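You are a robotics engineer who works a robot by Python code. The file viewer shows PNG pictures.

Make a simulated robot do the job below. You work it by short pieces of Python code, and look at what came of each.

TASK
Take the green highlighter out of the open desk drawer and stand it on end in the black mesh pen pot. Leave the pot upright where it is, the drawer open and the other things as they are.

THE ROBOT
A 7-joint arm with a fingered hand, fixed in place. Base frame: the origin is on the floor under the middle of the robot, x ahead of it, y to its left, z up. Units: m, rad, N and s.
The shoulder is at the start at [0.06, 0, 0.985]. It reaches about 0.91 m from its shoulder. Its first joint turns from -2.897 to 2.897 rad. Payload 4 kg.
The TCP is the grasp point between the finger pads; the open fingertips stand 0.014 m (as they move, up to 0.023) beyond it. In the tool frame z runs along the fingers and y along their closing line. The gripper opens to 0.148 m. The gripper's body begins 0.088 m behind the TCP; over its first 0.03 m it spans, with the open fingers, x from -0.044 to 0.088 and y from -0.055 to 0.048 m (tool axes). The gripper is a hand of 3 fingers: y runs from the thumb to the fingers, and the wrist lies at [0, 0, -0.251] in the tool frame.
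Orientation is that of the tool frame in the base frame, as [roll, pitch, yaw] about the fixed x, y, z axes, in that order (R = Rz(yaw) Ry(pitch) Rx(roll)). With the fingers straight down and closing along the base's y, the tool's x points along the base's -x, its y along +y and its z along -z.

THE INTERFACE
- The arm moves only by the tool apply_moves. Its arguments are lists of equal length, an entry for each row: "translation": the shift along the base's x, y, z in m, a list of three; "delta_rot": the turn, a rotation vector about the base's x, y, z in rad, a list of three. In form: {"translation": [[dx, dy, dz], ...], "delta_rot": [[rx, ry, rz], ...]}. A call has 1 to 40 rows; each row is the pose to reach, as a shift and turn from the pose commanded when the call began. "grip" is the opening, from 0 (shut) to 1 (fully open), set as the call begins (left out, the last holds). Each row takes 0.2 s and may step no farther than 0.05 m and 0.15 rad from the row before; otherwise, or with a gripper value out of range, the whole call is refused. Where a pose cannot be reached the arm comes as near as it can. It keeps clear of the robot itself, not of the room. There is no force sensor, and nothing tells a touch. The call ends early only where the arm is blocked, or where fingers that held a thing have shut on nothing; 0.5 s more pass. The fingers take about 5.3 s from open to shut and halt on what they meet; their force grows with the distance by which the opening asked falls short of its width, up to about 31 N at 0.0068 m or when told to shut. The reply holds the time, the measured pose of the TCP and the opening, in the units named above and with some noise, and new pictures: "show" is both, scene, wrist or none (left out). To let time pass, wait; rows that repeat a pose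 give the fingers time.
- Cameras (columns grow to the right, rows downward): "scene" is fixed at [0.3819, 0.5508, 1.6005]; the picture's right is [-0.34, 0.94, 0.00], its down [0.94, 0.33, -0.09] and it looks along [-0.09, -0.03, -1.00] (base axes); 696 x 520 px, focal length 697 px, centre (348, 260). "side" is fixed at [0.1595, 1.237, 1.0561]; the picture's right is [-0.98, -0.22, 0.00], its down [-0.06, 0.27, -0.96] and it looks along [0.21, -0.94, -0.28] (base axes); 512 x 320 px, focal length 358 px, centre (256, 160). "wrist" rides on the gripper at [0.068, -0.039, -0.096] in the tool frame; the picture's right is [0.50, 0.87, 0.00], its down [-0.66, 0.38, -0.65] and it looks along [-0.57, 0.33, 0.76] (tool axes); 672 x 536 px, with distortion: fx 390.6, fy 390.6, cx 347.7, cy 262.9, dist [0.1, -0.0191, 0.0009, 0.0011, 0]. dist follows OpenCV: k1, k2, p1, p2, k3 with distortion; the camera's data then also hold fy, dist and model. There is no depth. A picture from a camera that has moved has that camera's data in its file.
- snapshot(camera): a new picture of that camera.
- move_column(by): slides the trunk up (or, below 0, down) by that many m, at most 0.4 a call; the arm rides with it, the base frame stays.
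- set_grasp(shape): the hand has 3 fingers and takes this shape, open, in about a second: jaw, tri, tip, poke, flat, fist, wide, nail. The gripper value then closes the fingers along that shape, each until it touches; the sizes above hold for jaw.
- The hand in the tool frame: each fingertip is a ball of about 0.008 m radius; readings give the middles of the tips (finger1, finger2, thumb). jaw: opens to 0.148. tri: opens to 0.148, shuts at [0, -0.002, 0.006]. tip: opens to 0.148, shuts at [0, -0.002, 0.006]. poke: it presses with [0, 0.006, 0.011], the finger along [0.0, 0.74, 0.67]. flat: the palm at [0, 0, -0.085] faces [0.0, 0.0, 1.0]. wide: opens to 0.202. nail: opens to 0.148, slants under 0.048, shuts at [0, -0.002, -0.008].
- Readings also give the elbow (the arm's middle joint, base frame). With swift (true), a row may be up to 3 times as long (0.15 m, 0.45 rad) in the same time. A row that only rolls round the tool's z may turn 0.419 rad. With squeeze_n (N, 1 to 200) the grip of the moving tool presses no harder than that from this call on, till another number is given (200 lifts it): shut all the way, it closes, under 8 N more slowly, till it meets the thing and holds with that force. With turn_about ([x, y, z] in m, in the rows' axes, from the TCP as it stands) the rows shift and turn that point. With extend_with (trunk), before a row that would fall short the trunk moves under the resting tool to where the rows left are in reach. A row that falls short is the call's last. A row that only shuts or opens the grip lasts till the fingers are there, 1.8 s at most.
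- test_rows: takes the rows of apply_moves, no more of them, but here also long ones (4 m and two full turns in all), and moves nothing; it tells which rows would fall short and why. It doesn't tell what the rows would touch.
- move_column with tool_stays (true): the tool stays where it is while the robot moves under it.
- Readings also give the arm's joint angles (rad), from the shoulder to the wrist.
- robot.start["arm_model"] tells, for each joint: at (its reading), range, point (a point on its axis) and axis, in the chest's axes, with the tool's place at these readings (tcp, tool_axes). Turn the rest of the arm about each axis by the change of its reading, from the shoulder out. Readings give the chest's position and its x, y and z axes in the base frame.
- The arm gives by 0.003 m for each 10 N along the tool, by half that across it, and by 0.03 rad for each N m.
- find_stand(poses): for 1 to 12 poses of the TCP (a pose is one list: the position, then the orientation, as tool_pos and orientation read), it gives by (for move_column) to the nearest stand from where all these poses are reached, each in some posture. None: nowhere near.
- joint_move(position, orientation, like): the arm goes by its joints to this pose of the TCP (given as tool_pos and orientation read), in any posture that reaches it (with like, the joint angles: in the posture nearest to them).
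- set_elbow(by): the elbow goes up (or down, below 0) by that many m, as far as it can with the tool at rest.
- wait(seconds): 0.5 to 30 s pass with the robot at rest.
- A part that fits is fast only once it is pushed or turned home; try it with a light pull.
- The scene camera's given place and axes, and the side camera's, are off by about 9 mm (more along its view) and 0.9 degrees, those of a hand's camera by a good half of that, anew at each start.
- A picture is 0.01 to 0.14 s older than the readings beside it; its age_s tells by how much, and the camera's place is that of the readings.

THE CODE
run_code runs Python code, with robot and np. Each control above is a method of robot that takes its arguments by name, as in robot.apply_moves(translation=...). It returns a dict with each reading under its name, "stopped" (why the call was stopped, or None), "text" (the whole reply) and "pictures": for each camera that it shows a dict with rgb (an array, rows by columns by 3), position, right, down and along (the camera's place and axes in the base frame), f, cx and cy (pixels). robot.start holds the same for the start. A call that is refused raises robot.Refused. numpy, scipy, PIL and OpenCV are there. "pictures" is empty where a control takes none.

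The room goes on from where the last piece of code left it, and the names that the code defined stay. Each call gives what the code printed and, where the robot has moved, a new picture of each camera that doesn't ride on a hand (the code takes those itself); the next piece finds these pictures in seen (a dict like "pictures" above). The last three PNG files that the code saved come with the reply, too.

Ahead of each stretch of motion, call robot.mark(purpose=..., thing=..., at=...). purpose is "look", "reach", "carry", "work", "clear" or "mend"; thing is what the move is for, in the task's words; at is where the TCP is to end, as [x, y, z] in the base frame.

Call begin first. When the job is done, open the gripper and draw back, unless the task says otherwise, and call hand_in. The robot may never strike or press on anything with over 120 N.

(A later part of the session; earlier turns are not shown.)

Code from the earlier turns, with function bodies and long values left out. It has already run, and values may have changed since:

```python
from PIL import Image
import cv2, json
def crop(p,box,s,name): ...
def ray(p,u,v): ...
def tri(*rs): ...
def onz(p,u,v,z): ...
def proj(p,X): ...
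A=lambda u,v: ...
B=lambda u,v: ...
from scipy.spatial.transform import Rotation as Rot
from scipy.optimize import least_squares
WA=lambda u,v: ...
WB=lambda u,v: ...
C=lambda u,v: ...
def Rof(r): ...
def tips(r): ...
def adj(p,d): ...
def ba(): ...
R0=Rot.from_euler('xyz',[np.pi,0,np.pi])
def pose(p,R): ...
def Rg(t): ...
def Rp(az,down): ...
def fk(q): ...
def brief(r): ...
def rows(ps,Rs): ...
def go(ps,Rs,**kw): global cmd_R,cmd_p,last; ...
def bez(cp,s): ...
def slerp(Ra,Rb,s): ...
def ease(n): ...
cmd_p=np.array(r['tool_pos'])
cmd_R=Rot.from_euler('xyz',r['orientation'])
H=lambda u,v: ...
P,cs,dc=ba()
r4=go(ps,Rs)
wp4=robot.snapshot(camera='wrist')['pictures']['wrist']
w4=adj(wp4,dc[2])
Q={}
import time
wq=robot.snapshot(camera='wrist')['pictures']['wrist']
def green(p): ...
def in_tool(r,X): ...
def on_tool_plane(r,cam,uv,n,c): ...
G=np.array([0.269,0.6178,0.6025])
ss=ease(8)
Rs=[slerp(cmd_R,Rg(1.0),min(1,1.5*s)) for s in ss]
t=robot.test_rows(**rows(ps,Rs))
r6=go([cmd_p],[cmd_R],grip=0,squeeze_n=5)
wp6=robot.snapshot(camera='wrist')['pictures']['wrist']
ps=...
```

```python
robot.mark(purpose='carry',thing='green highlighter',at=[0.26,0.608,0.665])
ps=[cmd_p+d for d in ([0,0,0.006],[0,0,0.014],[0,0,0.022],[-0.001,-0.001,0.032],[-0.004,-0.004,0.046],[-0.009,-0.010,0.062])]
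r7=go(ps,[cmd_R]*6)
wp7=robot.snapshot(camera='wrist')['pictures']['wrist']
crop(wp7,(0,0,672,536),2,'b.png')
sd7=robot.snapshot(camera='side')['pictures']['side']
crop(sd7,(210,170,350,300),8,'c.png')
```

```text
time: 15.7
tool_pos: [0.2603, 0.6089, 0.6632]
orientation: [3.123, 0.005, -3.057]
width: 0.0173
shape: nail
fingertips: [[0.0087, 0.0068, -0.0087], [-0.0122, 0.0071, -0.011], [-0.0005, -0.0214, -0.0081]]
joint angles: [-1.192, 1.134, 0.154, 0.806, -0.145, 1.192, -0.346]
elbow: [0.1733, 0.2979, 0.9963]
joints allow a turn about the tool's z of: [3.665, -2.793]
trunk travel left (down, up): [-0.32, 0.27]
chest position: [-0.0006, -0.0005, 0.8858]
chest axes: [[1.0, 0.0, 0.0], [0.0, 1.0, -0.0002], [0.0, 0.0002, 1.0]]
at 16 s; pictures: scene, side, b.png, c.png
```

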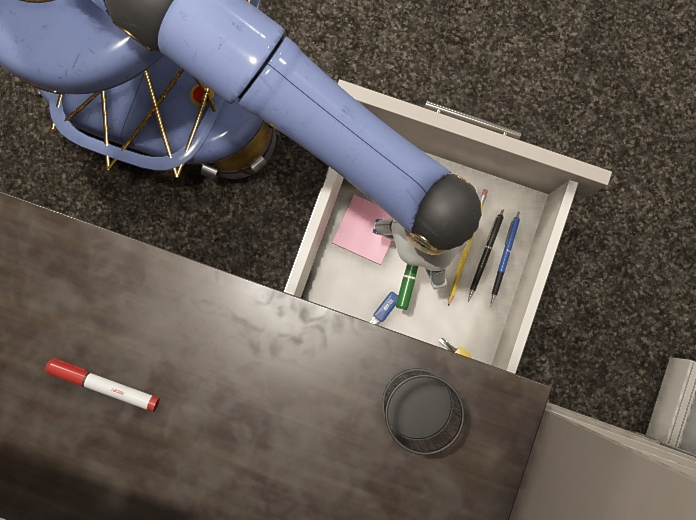

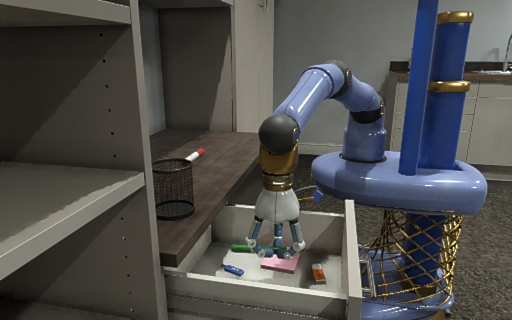

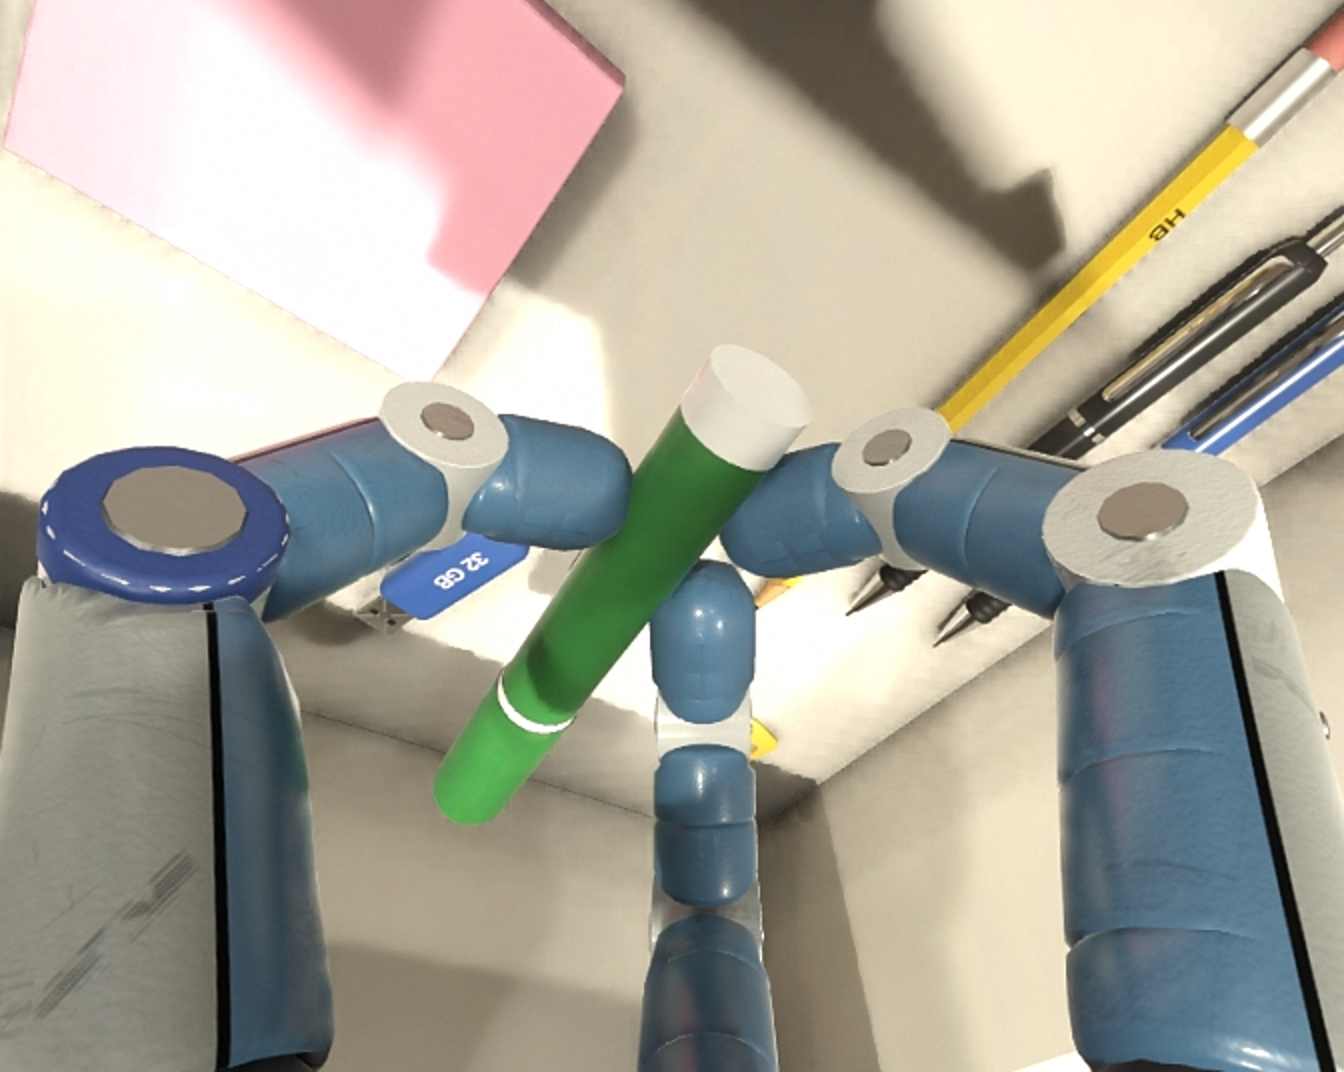

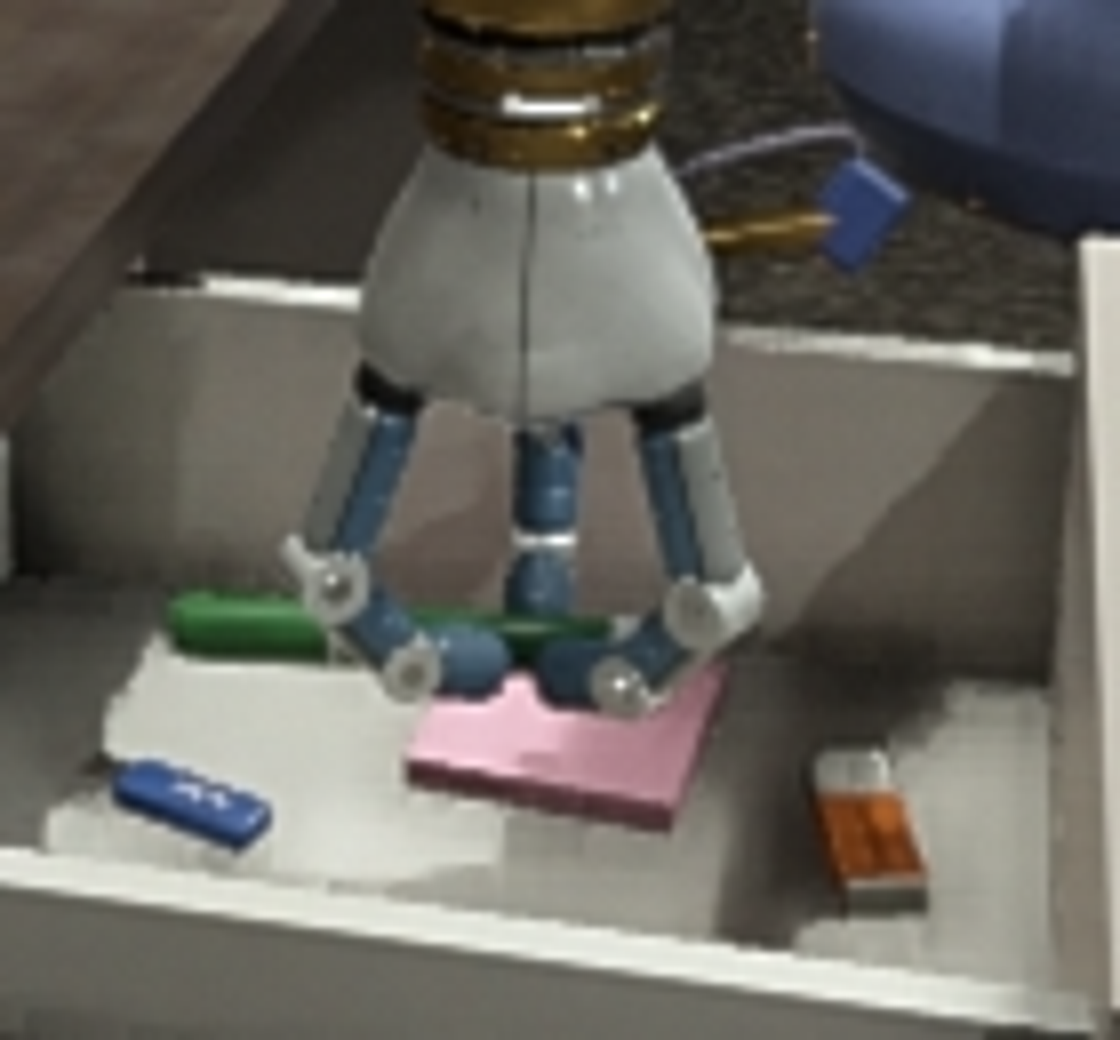

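```python
w7=adj(wp7,dc[2]);sc7=seen['scene']
capW,e=tri(ray(w7,*H(468,802)),ray(cs['sd'],210+167/8-.5,170+622/8-.5),ray(cs['sc'],402,307.5));print(in_tool(r7,capW),e)
tailT=on_tool_plane(r7,w7,H(761,386),[0,0,1],-0.0095);print(tailT)
capT=in_tool(r7,capW);print(np.linalg.norm(capT-tailT))
print(on_tool_plane(r7,w7,H(443,424),[1,0,0],0.008),on_tool_plane(r7,w7,H(168,515),[1,0,0],0.011))
def chain(r): return [(0.033,-0.090),(0.0625+0.72*(r-0.0278),-0.0483-0.4*(r-0.0278)),(r+0.0215,-0.017),(r,-0.009)]
def handpts(rs):
    out=[]
    for r,a in zip(rs,(30,150,270)):
        u=np.array([np.cos(np.radians(a)),np.sin(np.radians(a)),0]);c=[u*x+[0,0.0005,z] for x,z in chain(r)]
        for i,rad in enumerate((0.0115,0.0095,0.0085)):
            for s in np.linspace(0,1,7): out.append(np.r_[c[i]*(1-s)+c[i+1]*s,rad])
        out+= [np.r_[c[1],0.016],np.r_[c[2],0.0115]]
    out+=[np.r_[0,0,-0.11,0.048],np.r_[0.072,-0.041,-0.104,0.02]]
    return np.array(out)
HP=np.vstack([handpts([0.011,0.014,0.0214]),handpts([0.025]*3)])
PP=np.array([np.r_[tailT*(1-s)+capT*s,0.0083] for s in np.linspace(0,1,20)])
pot=np.array([0.4527,0.657]);rimz=0.860
def clear(pts,p,R):
    W=p+R.apply(pts[:,:3]);rr=np.linalg.norm(W[:,:2]-pot,axis=1)
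    return (np.hypot(rr-0.039,np.maximum(0,W[:,2]-rimz+0.001))-0.0017-pts[:,3]).min()
def Rq(az,down,roll): return Rot.from_euler('z',az,degrees=True)*Rot.from_euler('y',-(90-down),degrees=True)*Rot.from_euler('z',np.pi)*R0*Rot.from_euler('z',roll,degrees=True)
def best(R,m=0.005):
    b=None
    for dx in np.arange(-0.045,0.046,0.003):
        for dy in np.arange(-0.045,0.046,0.003):
            zz=None
            for z in np.arange(0.935,0.87,-0.002):
                p=np.r_[pot+[dx,dy],z]
                if np.linalg.norm((p+R.apply(capT))[:2]-pot)>0.03 or clear(PP,p,R)<m or clear(HP,p,R)<m: break
                zz=p
            if zz is not None and (b is None or zz[2]<b[2]): b=zz
    return b
for down in (0,10,20,30):
    for roll in (-15,0,15):
        R=Rq(85,down,roll);b=best(R);print(down,roll,b,b+R.apply(capT),R.apply(capT-tailT)/0.122)
im=np.array(Image.open('c.png'))
for q in handpts([0.011,0.014,0.0214]):
    X=np.array(r7['tool_pos'])+Rof(r7)@q[:3];uv=(proj(cs['sd'],X)+.5-[210,170])*8
    cv2.circle(im,tuple(int(x) for x in uv),int(q[3]*358*8/0.72),(255,255,0),1)
Image.fromarray(im).save('a.png')
```

```text
[-0.0931 -0.0064 -0.0079] [np.float64(0.00012789039462098945), np.float64(0.0019432396737355147), np.float64(0.001999468489318753)]
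[ 0.0291 -0.0076 -0.0095]
0.1222647460087966
[ 0.008  -0.0425 -0.0172] [ 0.011  -0.0593 -0.0481]
0 -15 [0.4347 0.648  0.911 ] [0.4518 0.6386 0.8194] [ 0.2687 -0.0103 -0.9654]
0 0 [0.4797 0.651  0.909 ] [0.4726 0.6437 0.8159] [ 0.0106  0.0123 -1.002 ]
0 15 [0.4947 0.654  0.907 ] [0.4638 0.6488 0.8187] [-0.248   0.0349 -0.9704]
10 -15 [0.4377 0.66   0.907 ] [0.4535 0.6348 0.8181] [ 0.254  -0.1775 -0.953 ]
10 0 [0.4827 0.672  0.909 ] [0.4742 0.6487 0.8187] [-0.0045 -0.1613 -0.9891]
10 15 [0.4947 0.66   0.905 ] [0.4625 0.6396 0.8194] [-0.2627 -0.1331 -0.9579]
20 -15 [0.4467 0.675  0.901 ] [0.4611 0.6348 0.8176] [ 0.2398 -0.34   -0.9117]
20 0 [0.4827 0.684  0.905 ] [0.4729 0.6454 0.8202] [-0.0193 -0.3299 -0.9461]
20 15 [0.4977 0.675  0.901 ] [0.4642 0.6402 0.8207] [-0.277  -0.2965 -0.9163]
30 -15 [0.4287 0.69   0.895 ] [0.4419 0.636  0.8196] [ 0.2265 -0.4929 -0.8427]
30 0 [0.4587 0.687  0.901 ] [0.4476 0.6344 0.8243] [-0.0332 -0.4886 -0.8744]
30 15 [0.4977 0.684  0.899 ] [0.463  0.6359 0.8265] [-0.2905 -0.4502 -0.8469]
at 16 s; pictures: a.png
```

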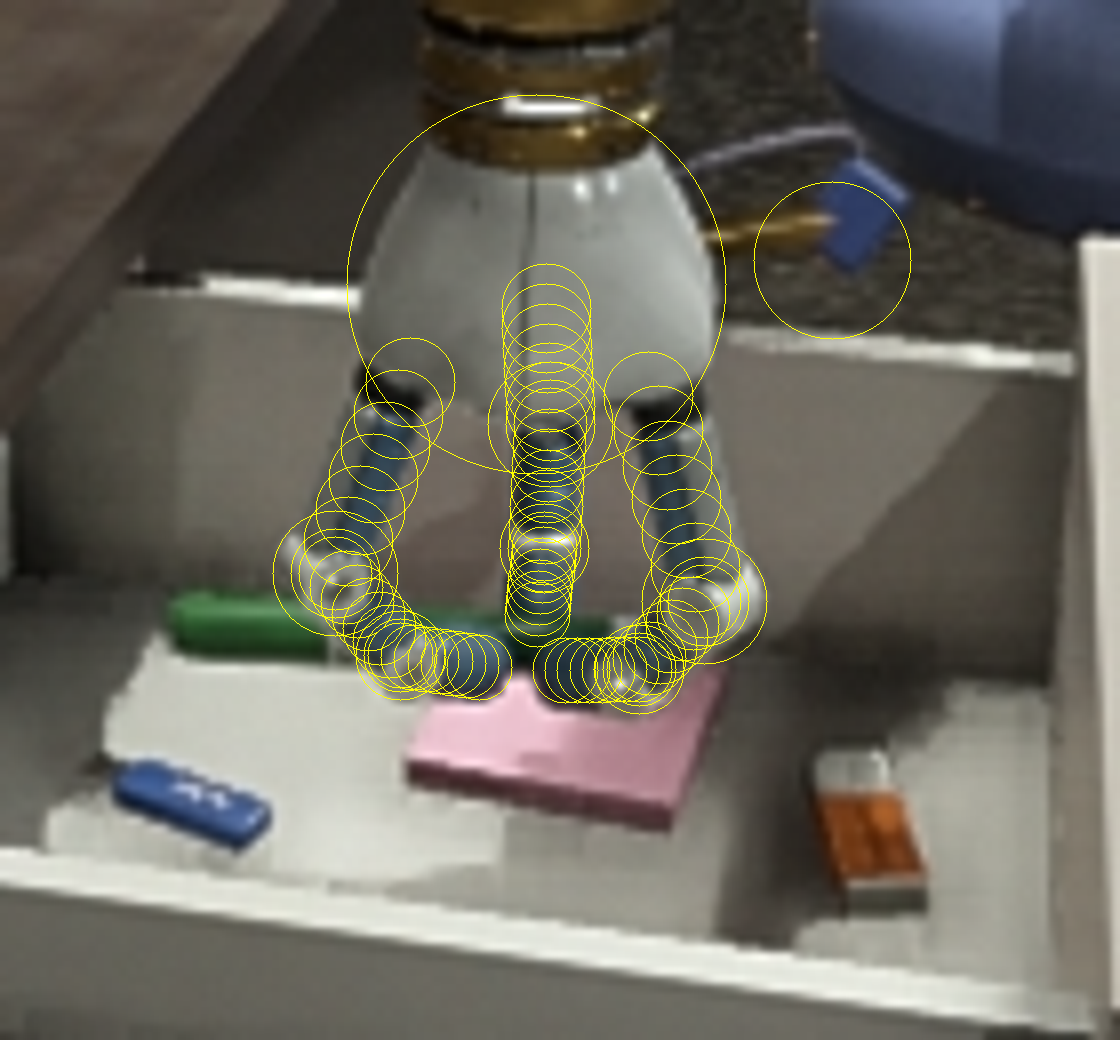

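```python
RF=Rq(85,5,0)
Hov=np.array([0.466,0.668,0.978])
ss=ease(30)
sm=lambda x:(lambda t:3*t*t-2*t**3)(np.clip(x,0,1))
ps=[bez([cmd_p,[0.235,0.56,0.84],[0.27,0.55,1.0],[0.43,0.65,1.03],Hov],s) for s in ss]
tt=np.arange(1,31)/30
Rs=[slerp(cmd_R,RF,sm((t-0.12)/0.82)) for t in tt]
allp=np.vstack([HP,PP])
def boxd(W,lo,hi): return np.linalg.norm(np.maximum(0,np.maximum(np.array(lo)-W,W-np.array(hi))),axis=1)
boxes={'desk':([0.38,-0.4,0.735],[0.9,0.8,0.763]),'front':([0.105,0.43,0.58],[0.127,0.8,0.73]),'side':([0.1,0.45,0.58],[0.4,0.475,0.715]),'pot':([0.41,0.615,0.76],[0.495,0.70,0.861])}
pp,pR=cmd_p,cmd_R
for p,R in zip(ps,Rs):
    W=p+R.apply(allp[:,:3]);wr=p+R.apply([0,0,-0.251])
    print(p,round(np.linalg.norm(p-pp),3),round((R*pR.inv()).magnitude(),3),wr,round(np.linalg.norm(wr-[0.06,0,0.885]),3),[round(float((boxd(W,*b)-allp[:,3]).min()),3) for b in boxes.values()]);pp,pR=p,R
print(robot.test_rows(**rows(ps,Rs))['text'])
# hutch front edge seen from the side
for uv in [(231,131),(231,5),(139,-3)]:
    o,d=ray(cs['sd'],*uv);print(o+d*(onz(cs['sd'],231,131,0.762)[1]-o[1])/d[1])
```

```text
[0.2587 0.6052 0.6742] 0.01 0.0 [0.259  0.6008 0.9251] 0.634 [0.052, 0.059, 0.054, 0.089]
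[0.2572 0.602  0.6866] 0.013 0.0 [0.2576 0.5976 0.9375] 0.632 [0.042, 0.06, 0.053, 0.081]
[0.2557 0.5983 0.7015] 0.015 0.0 [0.2561 0.5939 0.9525] 0.629 [0.032, 0.061, 0.055, 0.073]
[0.2545 0.5944 0.7186] 0.018 0.002 [0.2551 0.5898 0.9696] 0.627 [0.025, 0.066, 0.061, 0.065]
[0.2537 0.5903 0.7377] 0.019 0.018 [0.2567 0.5832 0.9885] 0.624 [0.025, 0.076, 0.067, 0.061]
[0.2536 0.5864 0.7582] 0.021 0.037 [0.2615 0.5742 1.0088] 0.621 [0.025, 0.087, 0.075, 0.062]
[0.2545 0.5829 0.7799] 0.022 0.054 [0.2692 0.5629 1.0296] 0.618 [0.029, 0.102, 0.087, 0.065]
[0.2565 0.58   0.8023] 0.023 0.07 [0.2796 0.5498 1.0504] 0.615 [0.04, 0.121, 0.103, 0.067]
[0.2598 0.5778 0.825 ] 0.023 0.083 [0.2923 0.535  1.0702] 0.612 [0.054, 0.142, 0.12, 0.07]
[0.2647 0.5767 0.8476] 0.023 0.095 [0.3068 0.5191 1.0882] 0.61 [0.068, 0.163, 0.137, 0.072]
[0.2712 0.5766 0.8697] 0.023 0.105 [0.3225 0.5023 1.1039] 0.608 [0.082, 0.185, 0.148, 0.073]
[0.2793 0.5777 0.8908] 0.023 0.114 [0.3389 0.4853 1.1164] 0.606 [0.095, 0.204, 0.158, 0.073]
[0.2891 0.5801 0.9106] 0.022 0.12 [0.3554 0.4684 1.1254] 0.604 [0.106, 0.222, 0.169, 0.074]
[0.3003 0.5837 0.9288] 0.022 0.125 [0.3712 0.4524 1.1306] 0.602 [0.116, 0.239, 0.178, 0.074]
[0.3129 0.5885 0.9452] 0.021 0.129 [0.3859 0.4377 1.132 ] 0.599 [0.125, 0.256, 0.187, 0.073]
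[0.3265 0.5943 0.9594] 0.021 0.13 [0.399  0.4248 1.1298] 0.596 [0.131, 0.272, 0.194, 0.071]
[0.341  0.6009 0.9714] 0.02 0.13 [0.4102 0.4142 1.1242] 0.593 [0.136, 0.288, 0.201, 0.067]
[0.3559 0.6082 0.9812] 0.019 0.128 [0.4193 0.406  1.1157] 0.589 [0.14, 0.302, 0.208, 0.062]
[0.3708 0.6158 0.9886] 0.018 0.125 [0.4262 0.4004 1.1051] 0.586 [0.141, 0.315, 0.213, 0.057]
[0.3854 0.6235 0.9939] 0.017 0.119 [0.4311 0.3974 1.0928] 0.582 [0.142, 0.325, 0.219, 0.052]
[0.3994 0.6311 0.9972] 0.016 0.112 [0.4342 0.3966 1.0795] 0.579 [0.142, 0.333, 0.225, 0.047]
[0.4125 0.6383 0.9986] 0.015 0.103 [0.4358 0.3976 1.066 ] 0.576 [0.14, 0.34, 0.23, 0.043]
[0.4242 0.6449 0.9984] 0.013 0.093 [0.4363 0.4001 1.0527] 0.574 [0.138, 0.346, 0.235, 0.04]
[0.4346 0.6507 0.9969] 0.012 0.081 [0.4361 0.4034 1.0401] 0.573 [0.135, 0.348, 0.239, 0.037]
[0.4434 0.6556 0.9944] 0.01 0.067 [0.4358 0.4071 1.0288] 0.572 [0.132, 0.351, 0.242, 0.034]
[0.4506 0.6597 0.9912] 0.009 0.051 [0.4359 0.4107 1.0191] 0.573 [0.128, 0.353, 0.244, 0.03]
[0.4564 0.6629 0.9876] 0.007 0.033 [0.4368 0.4138 1.0113] 0.574 [0.124, 0.354, 0.246, 0.026]
[0.4607 0.6653 0.9841] 0.006 0.014 [0.439  0.4162 1.006 ] 0.576 [0.121, 0.356, 0.246, 0.023]
[0.4639 0.6669 0.9808] 0.005 0.0 [0.4421 0.4178 1.0026] 0.578 [0.117, 0.357, 0.245, 0.019]
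[0.466 0.668 0.978] 0.004 0.0 [0.4442 0.4189 0.9999] 0.58 [0.115, 0.357, 0.243, 0.017]
every row is in reach
fingertips at the last pose, as now bent (base frame): [[0.472, 0.659, 0.987], [0.472, 0.656, 0.966], [0.444, 0.662, 0.978]]
[ 0.5657 -0.1008  0.762 ]
[ 0.5528 -0.1008  1.226 ]
[ 0.916  -0.1008  1.2664]
at 16 s; pictures: scene, side
```

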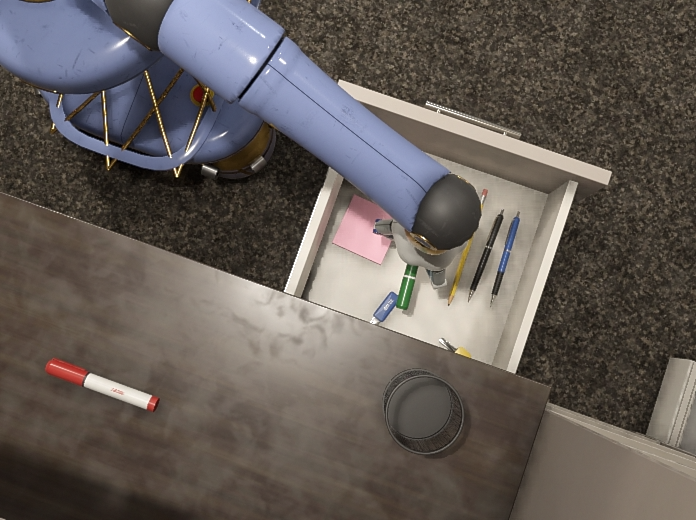

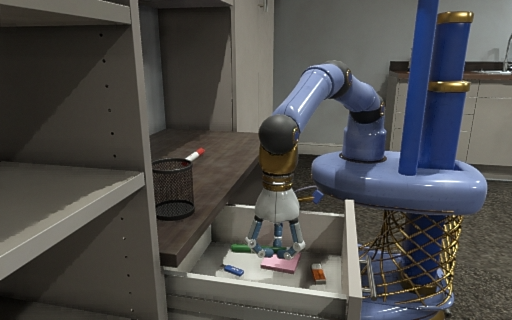

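```python
robot.mark(purpose='carry',thing='green highlighter',at=Hov.tolist())
r8=go(ps,Rs)
wp8=robot.snapshot(camera='wrist')['pictures']['wrist']
sd8=robot.snapshot(camera='side')['pictures']['side'];sc8=robot.snapshot(camera='scene')['pictures']['scene']
def overlay(pic,cam,r,box,s,name,pen=True):
    crop(pic,box,s,name);im=np.array(Image.open(name))
    f=lambda X:tuple(int(round(x)) for x in (proj(cam,X)+.5-box[:2])*s)
    for a in np.linspace(0,2*np.pi,24,endpoint=False): cv2.circle(im,f(np.r_[pot+0.039*np.array([np.cos(a),np.sin(a)]),rimz]),2,(255,255,0),-1)
    if pen:
        for q in (tailT,capT): cv2.circle(im,f(np.array(r['tool_pos'])+Rof(r)@q),3,(255,0,0),-1)
    Image.fromarray(im).save(name)
overlay(wp8,adj(wp8,dc[2]),r8,(0,0,672,536),2,'a.png')
overlay(sd8,cs['sd'],r8,(110,50,270,230),6,'b.png')
overlay(sc8,cs['sc'],r8,(320,340,520,520),5,'c.png')
```

```text
time: 22.2
tool_pos: [0.4662, 0.6675, 0.9766]
orientation: [3.122, -1.477, 1.505]
width: 0.0172
shape: nail
fingertips: [[0.0087, 0.0068, -0.0087], [-0.0122, 0.0071, -0.011], [-0.0005, -0.0214, -0.0081]]
joint angles: [-0.431, 0.88, 0.728, 1.234, 1.616, 0.403, -0.693]
elbow: [0.3041, 0.139, 1.0811]
joints allow a turn about the tool's z of: [3.665, -2.269]
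trunk travel left (down, up): [-0.32, 0.27]
chest position: [-0.0005, -0.0006, 0.886]
chest axes: [[1.0, 0.0, -0.0001], [0.0, 1.0, -0.0002], [0.0001, 0.0002, 1.0]]
at 22 s; pictures: scene, side, a.png, b.png, c.png
```

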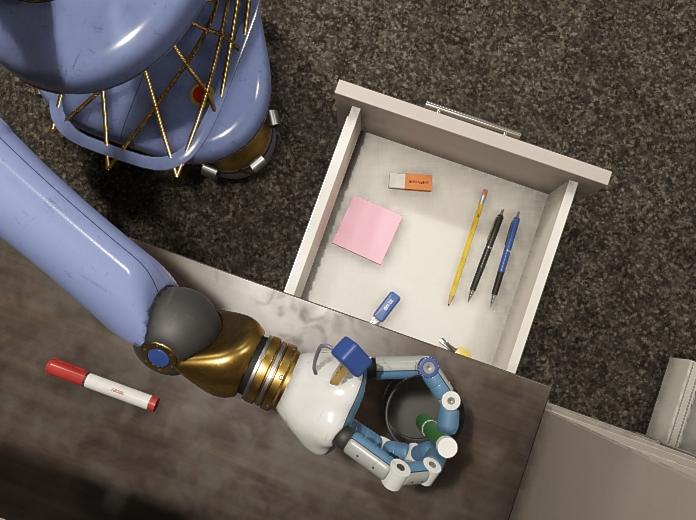

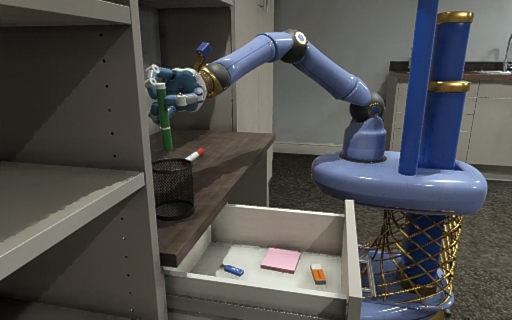

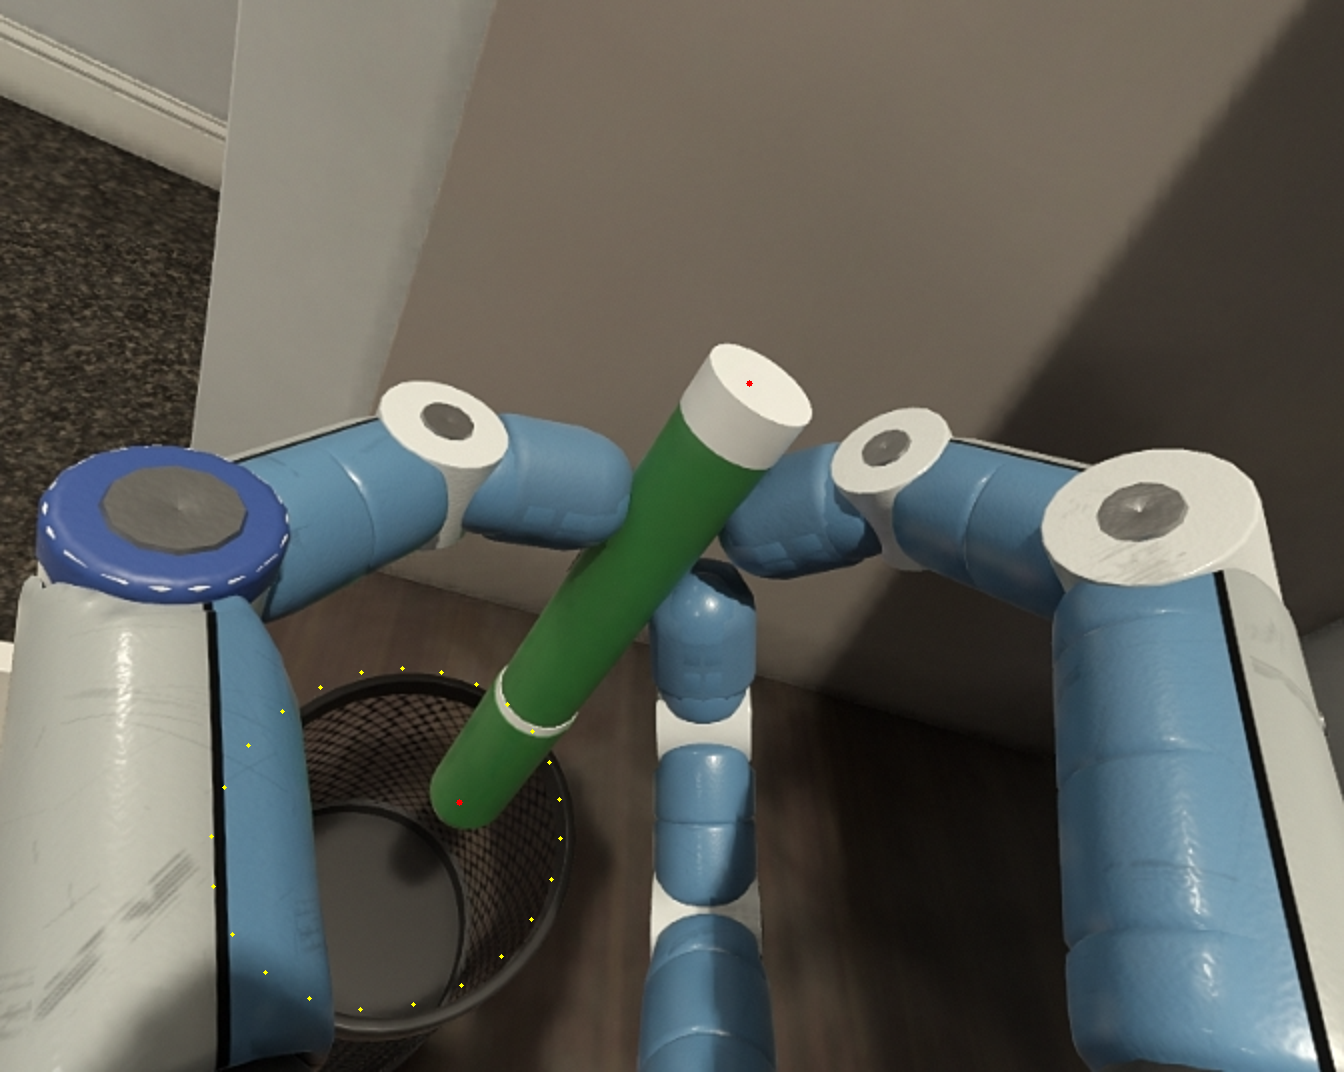

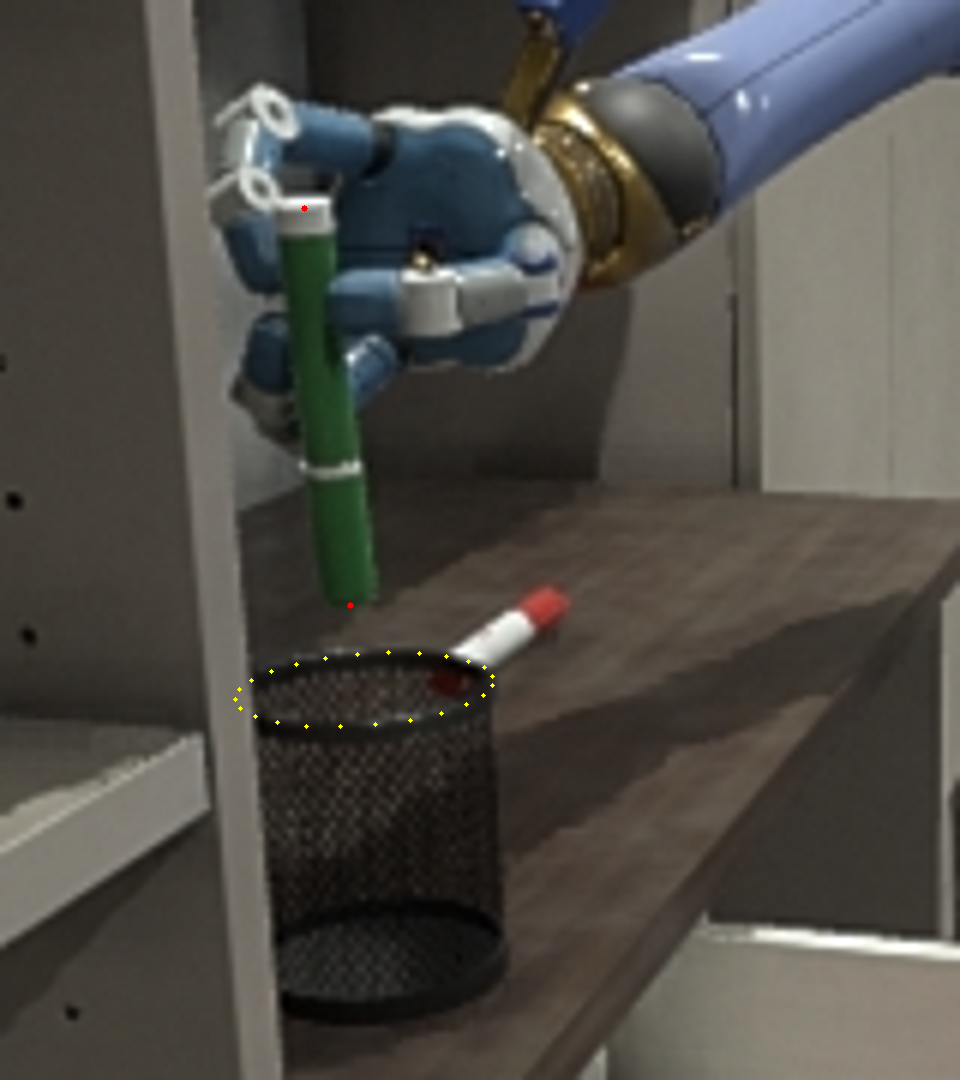

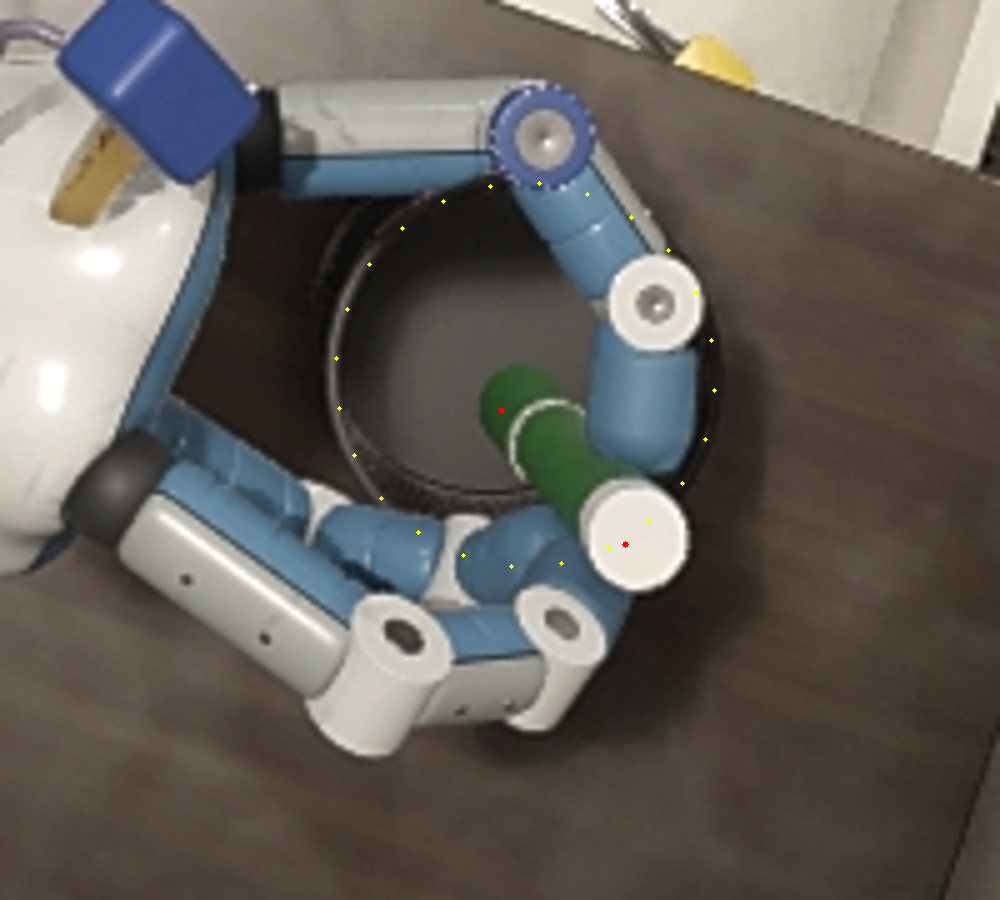

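```python
w8=adj(wp8,dc[2])
pts=np.array([onz(w8,*H(*uv),0.859) for uv in [(310,710),(360,683),(420,675),(475,687),(557,760),(571,830),(556,900),(510,972),(450,1016),(390,1030),(340,1026)]])
f=least_squares(lambda x:np.linalg.norm(pts[:,:2]-x[:2],axis=1)-x[2],[0.45,0.65,0.04]);print(f.x,f.fun)
pot=np.array([0.4535,0.6545]);rimz=0.860
HP=np.vstack([handpts([0.011,0.014,0.0214]),handpts([0.0245]*3)])
b=best(RF,0.004);print(b,b+RF.apply(capT),clear(PP,b,RF),clear(HP,b,RF))
for dx in (0.022,0.025,0.028,0.030):
  for dy in (0,0.004,0.008):
    p=np.r_[pot+[dx,dy],0.906];print(dx,dy,round(clear(PP,p,RF),4),round(clear(HP,p,RF),4))
```

```text
[0.4557 0.6549 0.0398] [-0.0009  0.0001  0.0003  0.0003  0.0008 -0.0003 -0.0009 -0.0004  0.0004
  0.0004  0.0003]
[0.4805 0.6545 0.907 ] [0.4727 0.6391 0.8149] 0.0044201514693560946 0.0043267117661530755
0.022 0 0.0081 0.0001
0.022 0.004 0.0108 -0.0011
0.022 0.008 0.013 -0.002
0.025 0 0.0059 0.0023
0.025 0.004 0.0084 0.001
0.025 0.008 0.0103 -0.0
0.028 0 0.0036 0.0046
0.028 0.004 0.0058 0.0033
0.028 0.008 0.0075 0.0022
0.03 0 0.002 0.0062
0.03 0.004 0.0041 0.0049
0.03 0.008 0.0056 0.0038
at 22 s; pictures: none, as the robot has not moved
```

```python
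F=np.array([0.4835,0.660,0.908])
robot.mark(purpose='carry',thing='green highlighter',at=F.tolist())
ss=ease(8)
ps=[bez([cmd_p,[0.480,0.662,0.96],[F[0],F[1],0.935],F],s) for s in ss]
r9=go(ps,[RF]*8)
wp9=robot.snapshot(camera='wrist')['pictures']['wrist']
sd9=robot.snapshot(camera='side')['pictures']['side'];sc9=robot.snapshot(camera='scene')['pictures']['scene']
overlay(wp9,adj(wp9,dc[2]),r9,(0,0,672,536),2,'a.png')
overlay(sd9,cs['sd'],r9,(110,70,270,230),6,'b.png')
```

```text
time: 24.1
tool_pos: [0.482, 0.6603, 0.9068]
orientation: [3.114, -1.48, 1.514]
width: 0.0172
shape: nail
fingertips: [[0.0087, 0.0068, -0.0087], [-0.0122, 0.0071, -0.011], [-0.0005, -0.0214, -0.0081]]
joint angles: [-0.396, 1.005, 0.74, 1.258, 1.723, 0.456, -0.918]
elbow: [0.3261, 0.1394, 1.0414]
joints allow a turn about the tool's z of: [3.84, -2.094]
trunk travel left (down, up): [-0.32, 0.27]
chest position: [-0.0005, -0.0005, 0.886]
chest axes: [[1.0, 0.0, -0.0001], [0.0, 1.0, -0.0002], [0.0001, 0.0002, 1.0]]
at 24 s; pictures: scene, side, a.png, b.png
```

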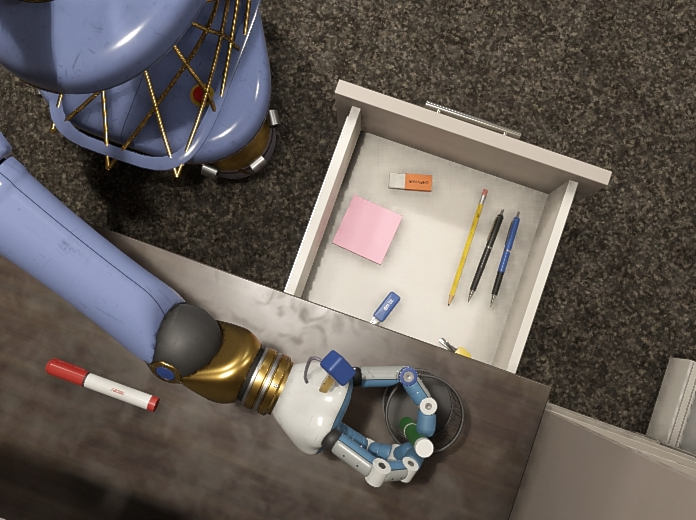

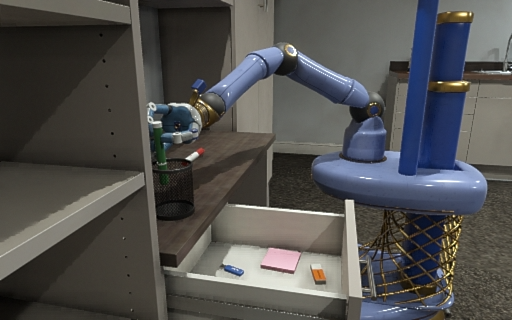

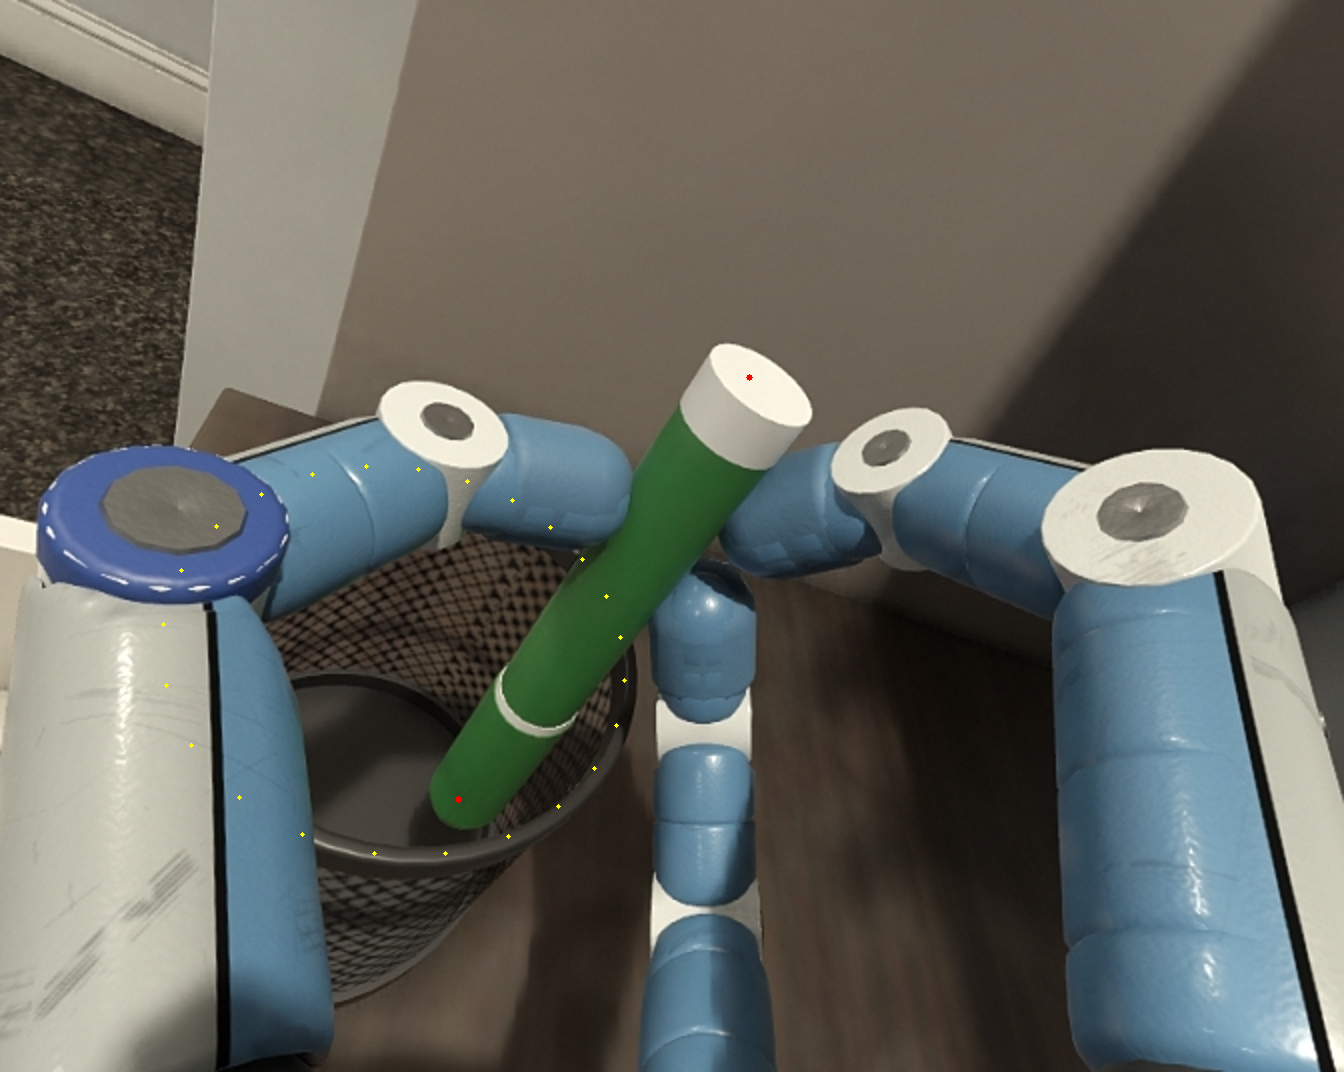

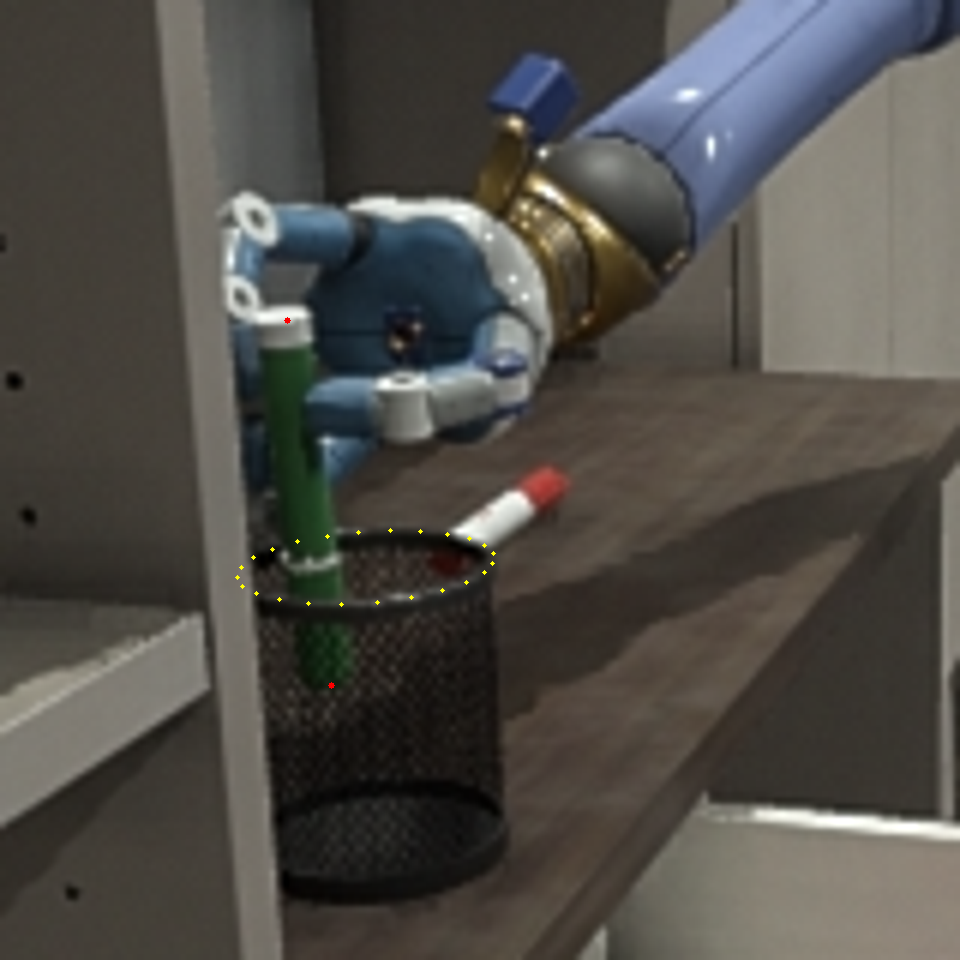

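```python
robot.mark(purpose='clear',thing='green highlighter',at=F.tolist())
r10=go([cmd_p],[cmd_R],grip=0.034/0.148)
wp10=robot.snapshot(camera='wrist')['pictures']['wrist']
sd10=robot.snapshot(camera='side')['pictures']['side']
overlay(wp10,adj(wp10,dc[2]),r10,(0,0,672,536),2,'a.png',False)
overlay(sd10,cs['sd'],r10,(110,70,270,230),6,'b.png',False)
```

```text
time: 25.5
tool_pos: [0.482, 0.6603, 0.907]
orientation: [3.12, -1.476, 1.509]
width: 0.0331
shape: nail
fingertips: [[0.0216, 0.0137, -0.0084], [-0.0213, 0.0122, -0.009], [0.0007, -0.0244, -0.0081]]
joint angles: [-0.396, 1.005, 0.738, 1.258, 1.723, 0.454, -0.916]
elbow: [0.3267, 0.1386, 1.0408]
joints allow a turn about the tool's z of: [3.84, -2.094]
trunk travel left (down, up): [-0.32, 0.27]
chest position: [-0.0005, -0.0005, 0.886]
chest axes: [[1.0, 0.0, -0.0001], [0.0, 1.0, -0.0002], [0.0001, 0.0002, 1.0]]
at 26 s; pictures: scene, side, a.png, b.png
```

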